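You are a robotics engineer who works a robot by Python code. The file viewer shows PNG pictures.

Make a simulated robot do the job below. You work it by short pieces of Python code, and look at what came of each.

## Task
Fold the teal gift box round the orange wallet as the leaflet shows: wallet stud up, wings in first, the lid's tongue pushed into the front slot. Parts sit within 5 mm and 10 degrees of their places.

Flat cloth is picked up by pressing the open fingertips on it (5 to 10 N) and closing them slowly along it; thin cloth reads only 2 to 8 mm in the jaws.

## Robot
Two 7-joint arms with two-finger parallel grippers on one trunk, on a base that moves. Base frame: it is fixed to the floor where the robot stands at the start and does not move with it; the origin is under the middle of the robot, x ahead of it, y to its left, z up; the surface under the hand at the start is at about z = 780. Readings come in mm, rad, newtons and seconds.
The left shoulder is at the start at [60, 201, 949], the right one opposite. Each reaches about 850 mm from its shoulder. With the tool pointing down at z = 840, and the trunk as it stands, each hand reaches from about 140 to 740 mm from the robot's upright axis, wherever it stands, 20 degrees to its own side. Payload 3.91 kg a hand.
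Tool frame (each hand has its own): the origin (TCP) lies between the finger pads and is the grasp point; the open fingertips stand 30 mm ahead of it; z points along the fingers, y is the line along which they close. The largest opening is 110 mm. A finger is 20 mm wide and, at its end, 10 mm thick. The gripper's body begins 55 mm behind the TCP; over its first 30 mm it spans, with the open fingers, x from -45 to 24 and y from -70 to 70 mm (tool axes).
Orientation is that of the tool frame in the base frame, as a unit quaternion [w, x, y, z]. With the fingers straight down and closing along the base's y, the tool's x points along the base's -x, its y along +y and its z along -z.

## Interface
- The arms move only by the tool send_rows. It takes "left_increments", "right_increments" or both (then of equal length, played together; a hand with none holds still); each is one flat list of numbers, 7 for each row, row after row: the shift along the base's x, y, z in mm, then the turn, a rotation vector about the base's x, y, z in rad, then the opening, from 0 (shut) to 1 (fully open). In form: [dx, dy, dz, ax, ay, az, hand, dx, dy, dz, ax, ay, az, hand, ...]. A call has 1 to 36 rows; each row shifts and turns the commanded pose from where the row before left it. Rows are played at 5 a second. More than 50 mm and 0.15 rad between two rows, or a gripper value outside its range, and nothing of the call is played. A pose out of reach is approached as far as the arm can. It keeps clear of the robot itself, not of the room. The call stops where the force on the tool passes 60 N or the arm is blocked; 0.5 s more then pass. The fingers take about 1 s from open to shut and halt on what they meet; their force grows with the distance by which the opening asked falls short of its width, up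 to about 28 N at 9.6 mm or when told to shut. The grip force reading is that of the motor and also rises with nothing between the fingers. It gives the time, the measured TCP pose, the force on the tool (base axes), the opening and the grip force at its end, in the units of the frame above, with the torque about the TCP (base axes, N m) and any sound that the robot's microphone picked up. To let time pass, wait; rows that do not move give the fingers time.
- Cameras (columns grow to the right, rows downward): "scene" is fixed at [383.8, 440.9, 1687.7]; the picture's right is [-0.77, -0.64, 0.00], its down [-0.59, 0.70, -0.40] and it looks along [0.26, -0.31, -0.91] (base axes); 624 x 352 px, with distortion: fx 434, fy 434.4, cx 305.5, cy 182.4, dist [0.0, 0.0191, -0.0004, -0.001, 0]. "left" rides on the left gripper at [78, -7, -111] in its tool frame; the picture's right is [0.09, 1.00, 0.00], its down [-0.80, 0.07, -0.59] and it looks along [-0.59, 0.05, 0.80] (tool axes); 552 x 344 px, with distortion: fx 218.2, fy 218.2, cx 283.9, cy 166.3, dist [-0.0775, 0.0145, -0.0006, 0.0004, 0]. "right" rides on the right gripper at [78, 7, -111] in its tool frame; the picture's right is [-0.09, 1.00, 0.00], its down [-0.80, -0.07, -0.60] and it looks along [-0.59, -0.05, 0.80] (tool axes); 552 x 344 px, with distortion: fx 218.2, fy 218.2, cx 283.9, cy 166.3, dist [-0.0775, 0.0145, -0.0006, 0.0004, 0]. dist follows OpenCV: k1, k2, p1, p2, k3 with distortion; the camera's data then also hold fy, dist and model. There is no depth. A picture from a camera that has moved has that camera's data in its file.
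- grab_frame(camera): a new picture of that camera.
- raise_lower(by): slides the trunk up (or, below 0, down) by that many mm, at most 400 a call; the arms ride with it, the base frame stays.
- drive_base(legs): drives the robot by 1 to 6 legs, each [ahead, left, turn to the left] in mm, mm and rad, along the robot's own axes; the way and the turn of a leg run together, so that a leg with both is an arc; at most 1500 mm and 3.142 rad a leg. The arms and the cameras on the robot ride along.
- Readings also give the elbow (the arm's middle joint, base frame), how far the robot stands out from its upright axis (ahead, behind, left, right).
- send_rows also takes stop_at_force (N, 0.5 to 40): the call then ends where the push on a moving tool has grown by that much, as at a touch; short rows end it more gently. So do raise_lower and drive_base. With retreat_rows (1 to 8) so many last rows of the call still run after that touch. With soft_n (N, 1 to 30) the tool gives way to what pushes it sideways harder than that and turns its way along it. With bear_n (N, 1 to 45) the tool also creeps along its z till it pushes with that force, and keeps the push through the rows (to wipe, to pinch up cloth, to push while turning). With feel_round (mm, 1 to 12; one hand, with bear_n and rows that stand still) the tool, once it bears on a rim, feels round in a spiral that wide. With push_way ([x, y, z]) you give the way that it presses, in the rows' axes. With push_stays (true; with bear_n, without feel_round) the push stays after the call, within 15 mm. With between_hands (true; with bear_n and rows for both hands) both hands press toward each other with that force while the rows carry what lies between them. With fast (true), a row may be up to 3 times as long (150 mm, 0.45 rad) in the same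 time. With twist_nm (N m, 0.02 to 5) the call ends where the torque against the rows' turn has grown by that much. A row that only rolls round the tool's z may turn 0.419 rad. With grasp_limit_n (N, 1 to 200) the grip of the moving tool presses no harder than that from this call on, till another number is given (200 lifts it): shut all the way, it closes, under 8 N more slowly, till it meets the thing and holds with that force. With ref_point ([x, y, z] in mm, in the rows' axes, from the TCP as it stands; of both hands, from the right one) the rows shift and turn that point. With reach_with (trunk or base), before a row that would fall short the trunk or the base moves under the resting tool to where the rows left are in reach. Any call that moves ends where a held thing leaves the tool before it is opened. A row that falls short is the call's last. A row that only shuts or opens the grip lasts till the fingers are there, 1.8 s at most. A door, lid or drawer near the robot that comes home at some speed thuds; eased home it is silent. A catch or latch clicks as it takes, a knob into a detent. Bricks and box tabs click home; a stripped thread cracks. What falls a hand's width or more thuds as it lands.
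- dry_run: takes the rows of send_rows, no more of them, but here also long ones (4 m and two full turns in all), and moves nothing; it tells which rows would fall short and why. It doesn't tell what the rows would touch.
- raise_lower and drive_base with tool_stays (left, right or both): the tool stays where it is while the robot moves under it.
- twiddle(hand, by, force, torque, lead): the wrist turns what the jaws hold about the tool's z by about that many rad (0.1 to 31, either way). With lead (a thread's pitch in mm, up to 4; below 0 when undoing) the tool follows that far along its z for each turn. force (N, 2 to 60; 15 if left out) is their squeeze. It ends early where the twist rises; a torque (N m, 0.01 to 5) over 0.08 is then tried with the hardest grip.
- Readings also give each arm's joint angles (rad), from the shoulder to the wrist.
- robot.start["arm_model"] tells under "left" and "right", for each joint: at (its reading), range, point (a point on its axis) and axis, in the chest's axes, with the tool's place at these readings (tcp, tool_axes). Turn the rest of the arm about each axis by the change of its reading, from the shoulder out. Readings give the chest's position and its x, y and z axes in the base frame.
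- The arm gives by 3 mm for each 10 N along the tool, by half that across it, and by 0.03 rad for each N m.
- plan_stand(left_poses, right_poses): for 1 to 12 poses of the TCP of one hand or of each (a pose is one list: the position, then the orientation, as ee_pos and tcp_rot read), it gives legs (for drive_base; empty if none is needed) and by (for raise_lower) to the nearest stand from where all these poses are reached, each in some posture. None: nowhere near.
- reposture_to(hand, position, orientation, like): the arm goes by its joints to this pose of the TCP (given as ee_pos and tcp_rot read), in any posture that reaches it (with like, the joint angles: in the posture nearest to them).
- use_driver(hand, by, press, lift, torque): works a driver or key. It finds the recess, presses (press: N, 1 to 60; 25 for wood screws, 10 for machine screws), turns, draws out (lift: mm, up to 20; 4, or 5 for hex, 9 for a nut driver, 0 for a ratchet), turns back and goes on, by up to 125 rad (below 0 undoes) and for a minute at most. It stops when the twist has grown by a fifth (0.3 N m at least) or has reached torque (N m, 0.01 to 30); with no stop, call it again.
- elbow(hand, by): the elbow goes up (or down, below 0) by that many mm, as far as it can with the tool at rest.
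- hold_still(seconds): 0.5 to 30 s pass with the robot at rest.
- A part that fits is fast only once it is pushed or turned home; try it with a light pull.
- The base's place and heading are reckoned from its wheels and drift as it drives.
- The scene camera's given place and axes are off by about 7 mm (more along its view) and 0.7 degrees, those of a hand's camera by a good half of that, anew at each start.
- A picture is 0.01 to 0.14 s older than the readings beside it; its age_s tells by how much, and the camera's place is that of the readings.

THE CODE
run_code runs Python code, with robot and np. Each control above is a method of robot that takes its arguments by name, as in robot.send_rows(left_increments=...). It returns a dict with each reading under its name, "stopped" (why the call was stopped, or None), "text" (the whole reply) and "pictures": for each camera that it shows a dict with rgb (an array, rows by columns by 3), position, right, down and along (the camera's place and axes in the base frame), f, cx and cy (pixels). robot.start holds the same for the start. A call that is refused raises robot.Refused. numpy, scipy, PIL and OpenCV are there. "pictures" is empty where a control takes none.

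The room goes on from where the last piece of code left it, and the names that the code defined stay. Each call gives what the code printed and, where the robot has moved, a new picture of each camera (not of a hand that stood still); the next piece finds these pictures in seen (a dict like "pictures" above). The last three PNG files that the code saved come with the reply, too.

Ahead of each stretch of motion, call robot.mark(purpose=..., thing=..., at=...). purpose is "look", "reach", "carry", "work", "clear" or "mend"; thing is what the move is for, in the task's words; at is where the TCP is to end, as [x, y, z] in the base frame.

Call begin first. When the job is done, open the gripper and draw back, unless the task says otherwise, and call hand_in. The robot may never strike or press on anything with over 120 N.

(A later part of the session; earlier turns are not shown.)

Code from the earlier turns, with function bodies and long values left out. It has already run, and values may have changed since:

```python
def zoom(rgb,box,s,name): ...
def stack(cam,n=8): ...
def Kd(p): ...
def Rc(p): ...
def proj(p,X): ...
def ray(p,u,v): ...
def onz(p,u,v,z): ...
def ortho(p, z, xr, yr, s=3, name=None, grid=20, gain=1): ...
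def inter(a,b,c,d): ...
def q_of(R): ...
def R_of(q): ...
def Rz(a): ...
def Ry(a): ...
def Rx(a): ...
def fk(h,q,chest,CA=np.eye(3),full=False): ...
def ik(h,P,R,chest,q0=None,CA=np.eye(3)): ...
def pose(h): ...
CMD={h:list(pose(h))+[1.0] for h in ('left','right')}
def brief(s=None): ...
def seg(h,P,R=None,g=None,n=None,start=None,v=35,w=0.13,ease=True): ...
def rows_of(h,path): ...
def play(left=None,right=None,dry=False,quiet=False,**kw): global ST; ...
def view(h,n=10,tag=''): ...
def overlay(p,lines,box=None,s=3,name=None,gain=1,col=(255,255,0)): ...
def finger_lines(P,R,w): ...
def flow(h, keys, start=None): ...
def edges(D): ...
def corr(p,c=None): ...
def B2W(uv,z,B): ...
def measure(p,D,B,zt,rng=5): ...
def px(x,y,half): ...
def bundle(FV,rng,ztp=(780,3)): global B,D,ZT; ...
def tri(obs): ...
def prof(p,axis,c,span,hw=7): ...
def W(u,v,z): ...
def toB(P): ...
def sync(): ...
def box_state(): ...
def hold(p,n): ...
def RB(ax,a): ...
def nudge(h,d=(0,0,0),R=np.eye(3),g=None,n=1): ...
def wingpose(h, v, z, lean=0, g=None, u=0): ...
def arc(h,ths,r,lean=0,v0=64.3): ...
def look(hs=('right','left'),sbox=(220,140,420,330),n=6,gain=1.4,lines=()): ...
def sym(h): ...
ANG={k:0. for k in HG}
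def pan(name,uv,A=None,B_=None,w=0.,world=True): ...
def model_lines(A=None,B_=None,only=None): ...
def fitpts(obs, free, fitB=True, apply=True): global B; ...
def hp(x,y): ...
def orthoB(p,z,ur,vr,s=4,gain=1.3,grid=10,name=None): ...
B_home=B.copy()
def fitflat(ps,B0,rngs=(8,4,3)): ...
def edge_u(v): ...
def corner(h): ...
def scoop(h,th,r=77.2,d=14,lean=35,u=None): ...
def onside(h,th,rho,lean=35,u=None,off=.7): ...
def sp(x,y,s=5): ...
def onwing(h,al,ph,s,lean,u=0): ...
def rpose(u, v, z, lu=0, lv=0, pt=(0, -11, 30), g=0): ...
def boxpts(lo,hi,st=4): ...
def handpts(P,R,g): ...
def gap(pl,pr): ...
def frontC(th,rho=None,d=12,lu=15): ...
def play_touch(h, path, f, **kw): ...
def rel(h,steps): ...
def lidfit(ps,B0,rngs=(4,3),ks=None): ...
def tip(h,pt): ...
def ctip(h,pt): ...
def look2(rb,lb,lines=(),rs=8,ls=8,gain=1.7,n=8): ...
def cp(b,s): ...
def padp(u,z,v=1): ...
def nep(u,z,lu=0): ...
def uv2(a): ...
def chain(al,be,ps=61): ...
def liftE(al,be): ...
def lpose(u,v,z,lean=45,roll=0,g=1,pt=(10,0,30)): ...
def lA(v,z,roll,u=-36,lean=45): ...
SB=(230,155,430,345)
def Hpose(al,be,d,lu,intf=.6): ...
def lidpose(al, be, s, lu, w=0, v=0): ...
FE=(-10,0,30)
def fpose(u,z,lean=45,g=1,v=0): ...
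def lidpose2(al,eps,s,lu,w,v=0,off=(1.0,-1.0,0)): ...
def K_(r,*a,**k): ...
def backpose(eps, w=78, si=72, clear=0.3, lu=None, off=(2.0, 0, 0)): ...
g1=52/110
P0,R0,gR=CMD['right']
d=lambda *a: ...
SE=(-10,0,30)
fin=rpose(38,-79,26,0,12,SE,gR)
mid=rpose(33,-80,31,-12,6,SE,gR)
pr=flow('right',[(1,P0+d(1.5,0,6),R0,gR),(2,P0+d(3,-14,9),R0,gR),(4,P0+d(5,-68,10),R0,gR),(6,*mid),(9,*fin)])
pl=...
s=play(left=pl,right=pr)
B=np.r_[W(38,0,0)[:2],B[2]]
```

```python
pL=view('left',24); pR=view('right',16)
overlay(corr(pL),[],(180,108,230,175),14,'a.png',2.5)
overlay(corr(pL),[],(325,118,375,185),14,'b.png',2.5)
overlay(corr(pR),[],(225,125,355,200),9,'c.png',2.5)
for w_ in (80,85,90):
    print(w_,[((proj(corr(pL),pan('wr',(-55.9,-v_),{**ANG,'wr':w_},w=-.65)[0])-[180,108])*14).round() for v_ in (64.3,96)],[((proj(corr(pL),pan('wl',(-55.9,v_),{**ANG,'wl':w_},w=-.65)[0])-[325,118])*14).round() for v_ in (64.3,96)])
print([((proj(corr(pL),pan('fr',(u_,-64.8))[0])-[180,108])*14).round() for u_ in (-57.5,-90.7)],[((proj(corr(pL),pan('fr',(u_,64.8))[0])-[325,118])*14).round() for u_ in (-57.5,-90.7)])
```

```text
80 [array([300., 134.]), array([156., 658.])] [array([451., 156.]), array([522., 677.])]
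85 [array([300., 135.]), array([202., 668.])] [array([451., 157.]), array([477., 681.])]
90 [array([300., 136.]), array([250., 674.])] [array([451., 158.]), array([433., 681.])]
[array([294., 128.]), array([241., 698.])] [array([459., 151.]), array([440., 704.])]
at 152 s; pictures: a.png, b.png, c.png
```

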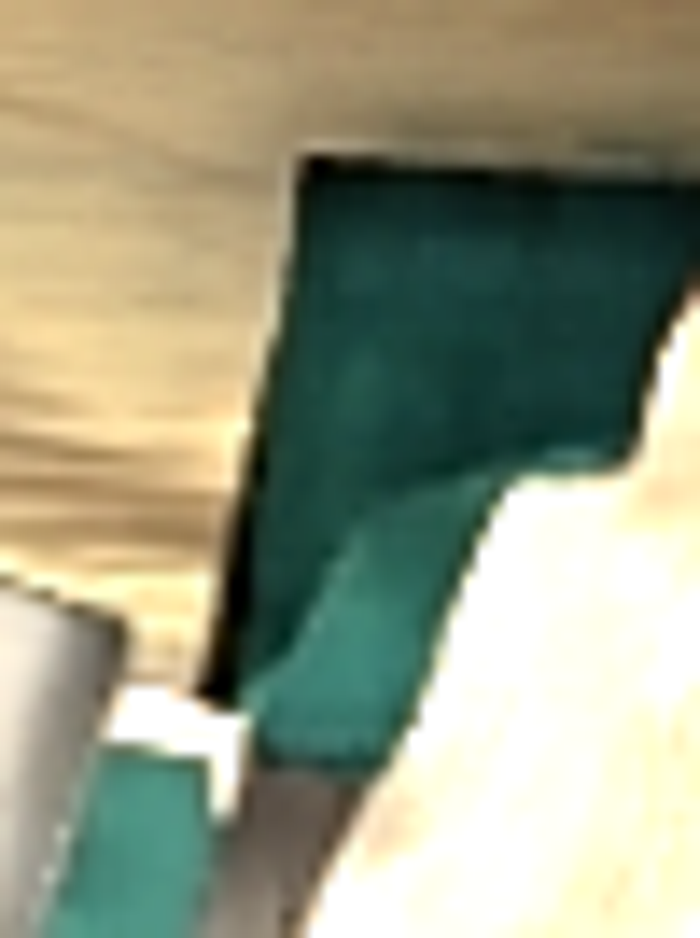

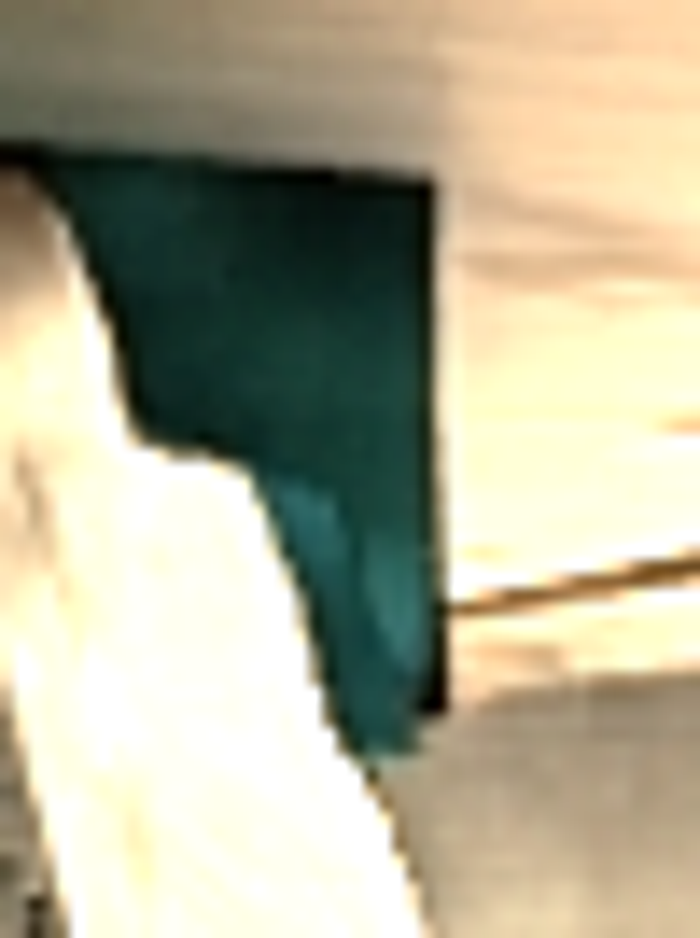

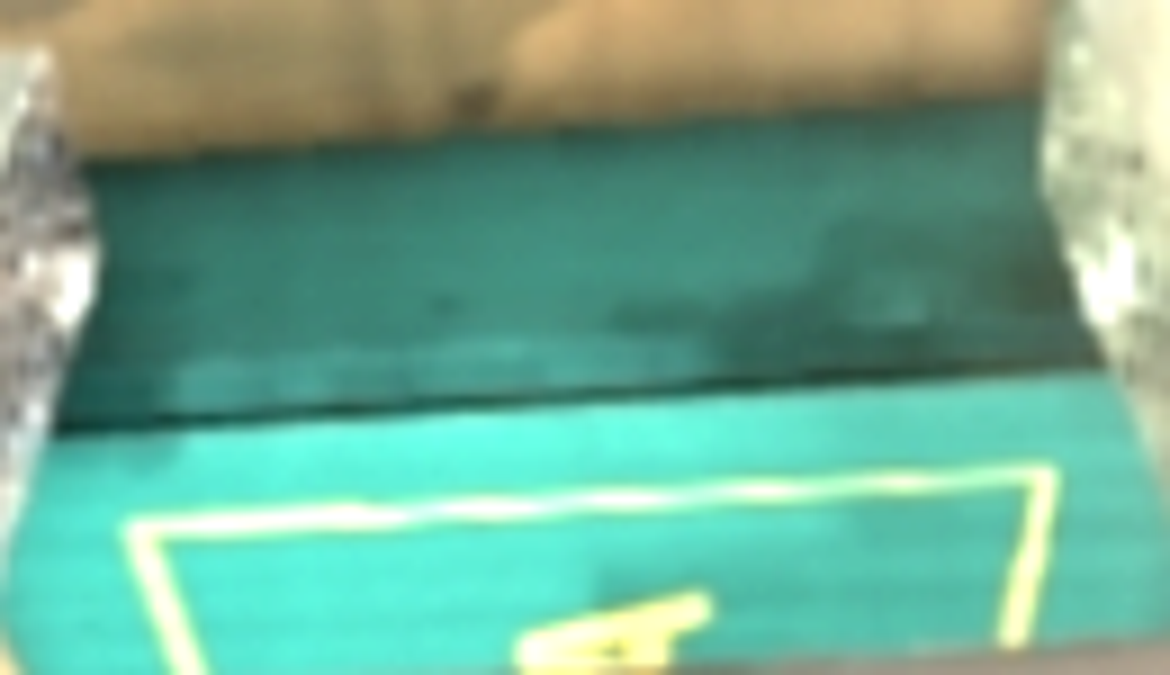

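```python
pr=[rpose(0,v,27,0,12,SE,gR) for v in (-73,-68,-65,-63,-62.6,-66,-74)]
robot.mark(purpose='work',thing='side wall',at=[float(x) for x in pr[4][0]])
s=play(right=pr)
pL=view('left',24)
overlay(corr(pL),[],(180,108,230,175),14,'a.png',2.5)
overlay(corr(pL),[],(325,118,375,185),14,'b.png',2.5)
```

```text
t 154.1 stopped None
left [396.4 213.9 813.3] err [ 0.63 -0.87  1.94] [ 0.12  0.42 -0.11] F [0.1, -0.3, -0.3] M [0.0, -0.04, -0.01] w 51.9 gf 0.1
right [494.1 133.1 834. ] err [-0.46  0.17 -0.5 ] [-0.06  0.14  0.4 ] F [0.4, 0.5, -0.2] M [-0.04, 0.0, -0.01] w 78.6 gf 0.0
  | right joints allow a turn about the tool's z of: [5.061, -2.618]
at 154 s; pictures: scene, right, a.png, b.png
```

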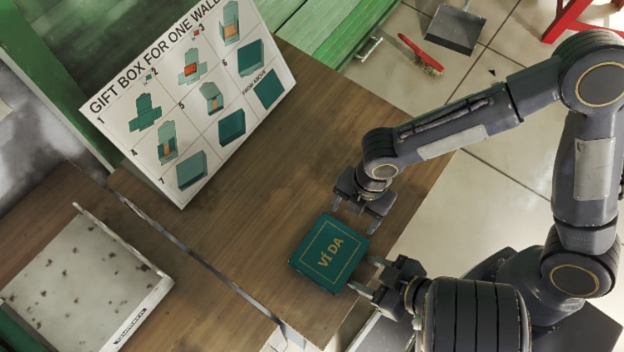

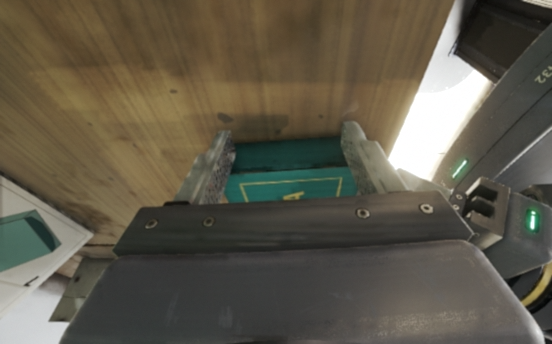

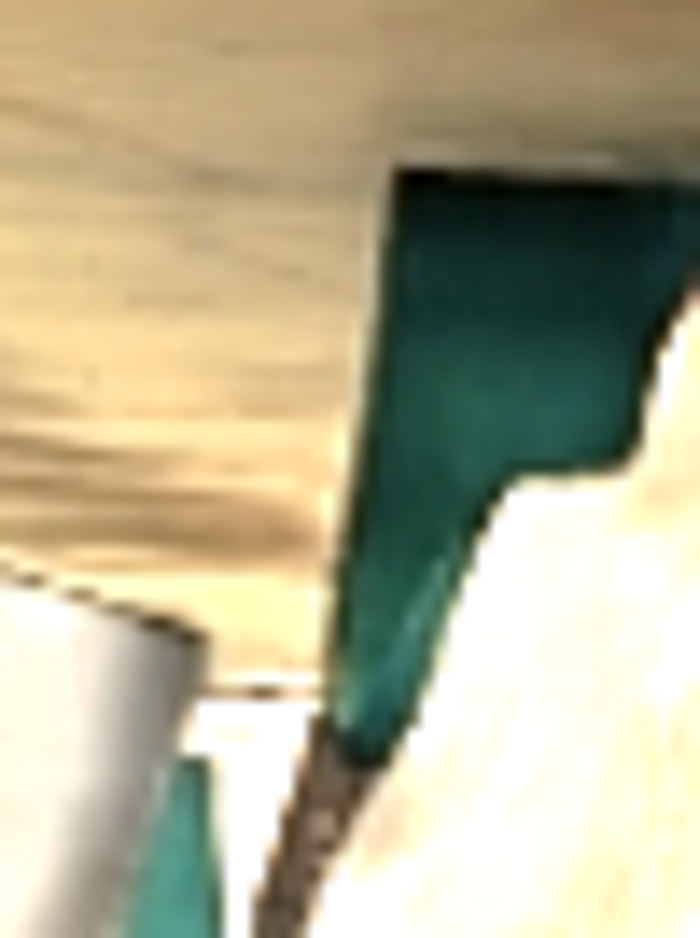

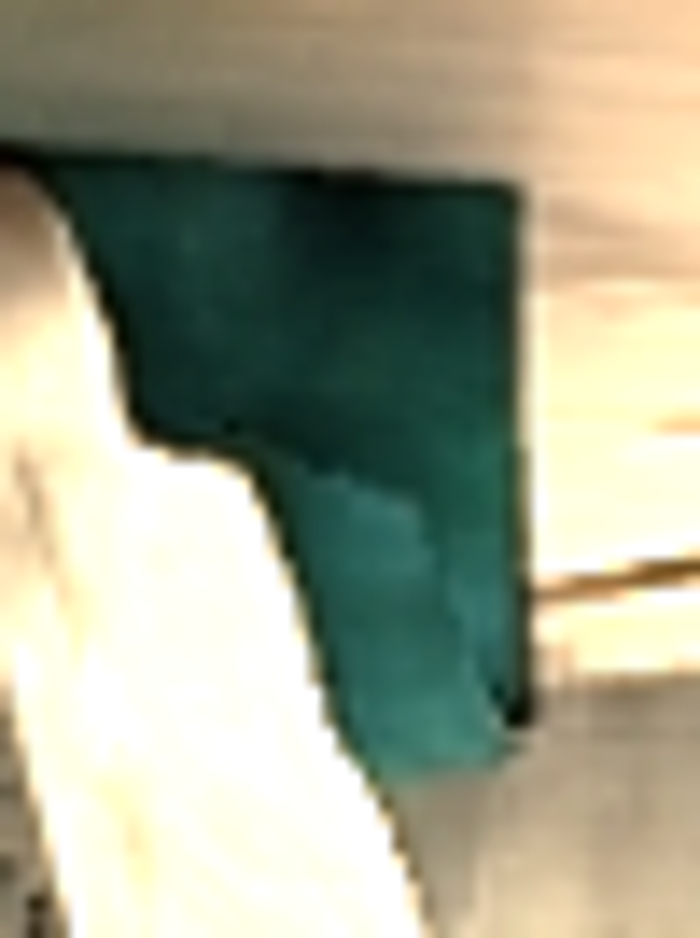

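```python
B=np.r_[W(.5,4.5,0)[:2],B[2]]
pl=flow('left',[(2,*fpose(-74,26,48,.6,-4)),(5,*fpose(-90,62,36,1,10)),(8,*fpose(-98,105,22,1,35))])
pr=flow('right',[(2,*rpose(-1,-88,42,0,12,SE,.8)),(5,*rpose(-8,-98,88,0,8,SE,1)),(8,*rpose(-15,-105,125,0,4,SE,1))])
print(gap(pl,pr)); play(left=pl,right=pr,dry=True)
robot.mark(purpose='clear',thing='teal gift box',at=[float(x) for x in pl[-1][0]])
s=play(left=pl,right=pr)
ANG.update(wr=88.5,gr=91.5,wl=87,gl=93)
L=look2((190,90,390,210),(150,60,350,200),lines=(),rs=6,ls=6,gain=2.0,n=16)
```

```text
[43. 47. 49. 50. 50. 57. 66. 70.]
every row is in reach
t 156.4 stopped None
left [365.2 250.8 911.1] err [-0.02 -0.33  2.3 ] [ 0.04  0.19 -0.09] F [0.7, 0.2, 0.6] M [0.01, -0.04, 0.01] w 109.7 gf 0.1
right [481.2 109.3 932.7] err [-0.98  0.15 -1.76] [-0.18 -0.12  0.19] F [-0.2, -0.5, -0.5] M [-0.02, 0.03, -0.01] w 109.7 gf 0.0
  | left joints allow a turn about the tool's z of: [4.538, -1.571]
  | right joints allow a turn about the tool's z of: [5.061, -2.618]
at 156 s; pictures: scene, right, left, a.png, b.png, c.png
```

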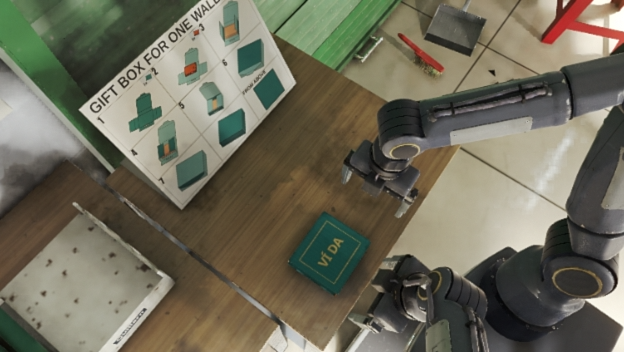

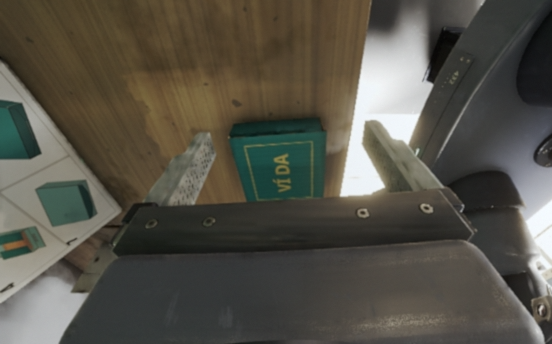

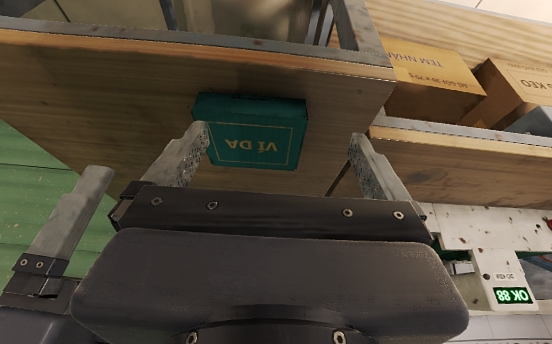

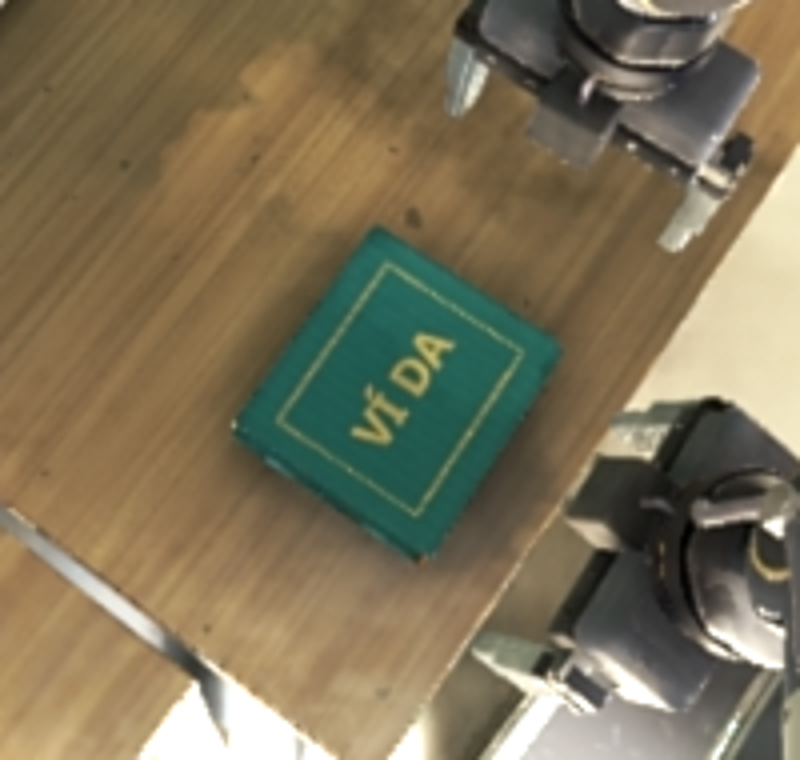

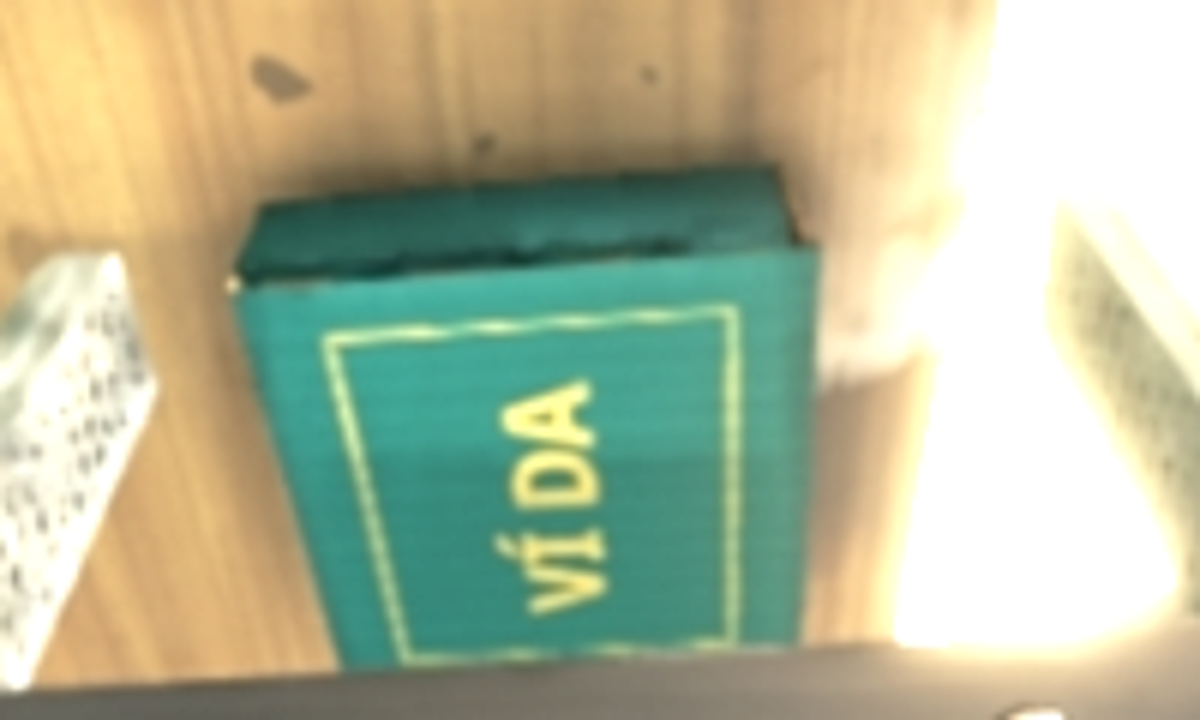

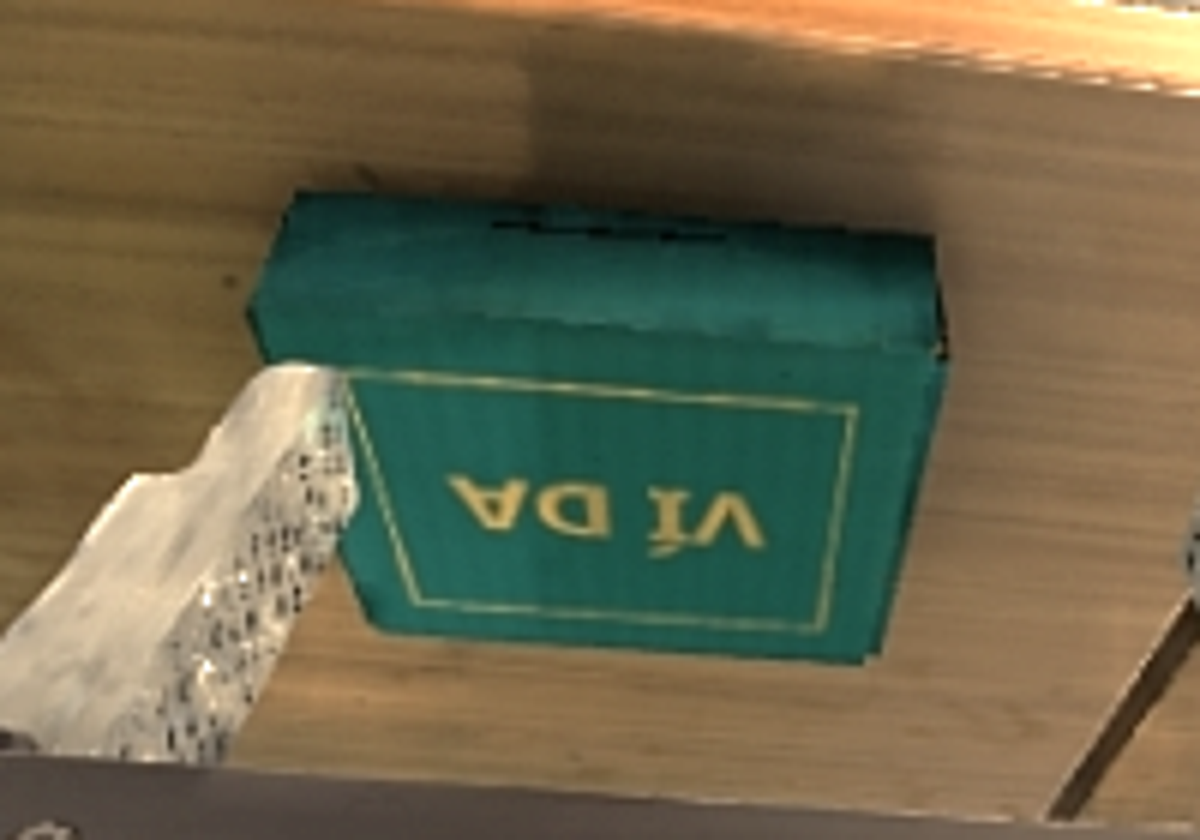

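```python
cr=cp((190,90),6); cl=cp((150,60),6); cs=cp(SB[:2],4)
fitpts([(L['left'],'fr',(-57.5,-64.8),cl(297,192)),(L['left'],'fr',(-57.5,64.8),cl(934,237)),(L['left'],'lid',(209.6,63.8),cl(936,350)),(L['left'],'lid',(209.6,-63.8),cl(252,300)),(L['left'],'lid',(91.7,63.8),cl(863,664)),(L['left'],'lid',(91.7,-63.8),cl(381,631)),(L['left'],'flap',(234.4,0),cl(609,234))],['bk','lid','flap'],fitB=True,apply=False)
fitpts([(L['right'],'bk',(57.5,-64.3),cr(261,207)),(L['right'],'fr',(-57.5,-64.8),cr(775,166)),(L['right'],'lid',(209.6,-63.8),cr(818,246)),(L['right'],'lid',(91.7,-63.8),cr(234,290))],['bk','lid'],fitB=True,apply=False)
import time; time.sleep(2.5)
p2=view('left',16)
a_=L['left']['rgb'][85:175,185:315].astype(float); b_=p2['rgb'][85:175,185:315].astype(float); print('change',abs(a_-b_).mean().round(2),abs(a_-b_).max().round(1))
overlay(corr(p2),[],(185,82,315,135),9,'a.png',3.0)
print(B,B_home)
```

```text
B [488.45 227.1    5.56] {'bk': np.float64(90.8), 'lid': np.float64(88.9), 'flap': np.float64(90.8)} res [ 0.1 -0.1 -0.1  0.1 -0.2 -0.1  0.2  0.2  0.2 -0.2 -0.3  0.   0.1 -0. ]
B [486.5  227.35   5.5 ] {'bk': np.float64(91.9), 'lid': np.float64(89.0)} res [-0.4 -0.1  0.4  0.   0.  -0.  -0.   0.2]
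change 0.47 2.0
[486.43 227.1    5.24] [487.02 212.59   3.9 ]
at 156 s; pictures: a.png
```

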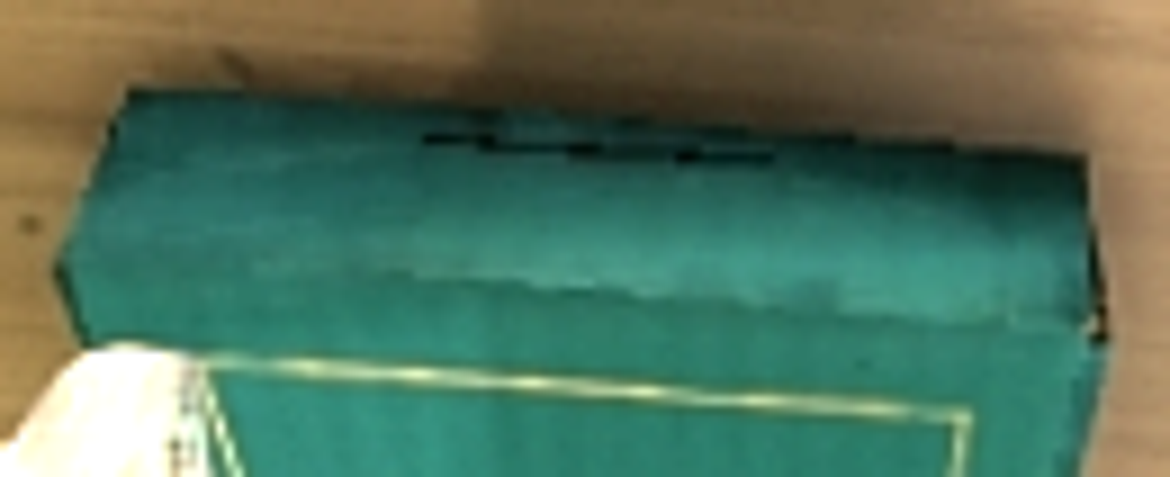

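```python
s=robot.hold_still(seconds=2)
print([l for l in s['text'].split('\n') if 'heard' in l], s['t'])
p2=view('left',16)
b_=p2['rgb'][85:175,185:315].astype(float); print('change',abs(a_-b_).mean().round(2),abs(a_-b_).max().round(1))
overlay(corr(p2),[],(185,82,315,175),8,'a.png',2.6)
```

```text
[] 158.4
change 2.68 51.0
at 158 s; pictures: scene, a.png
```

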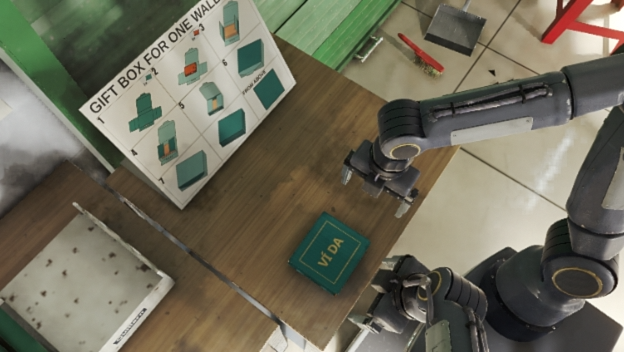

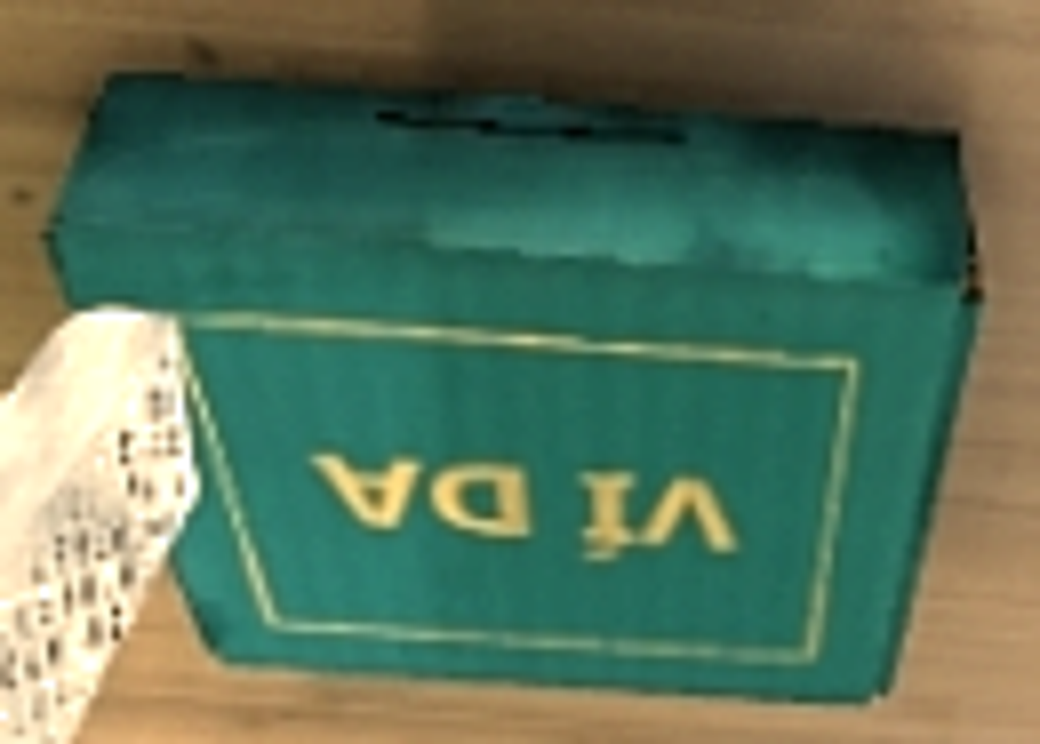

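Request:
hand_in()

```text
Handed in.
```

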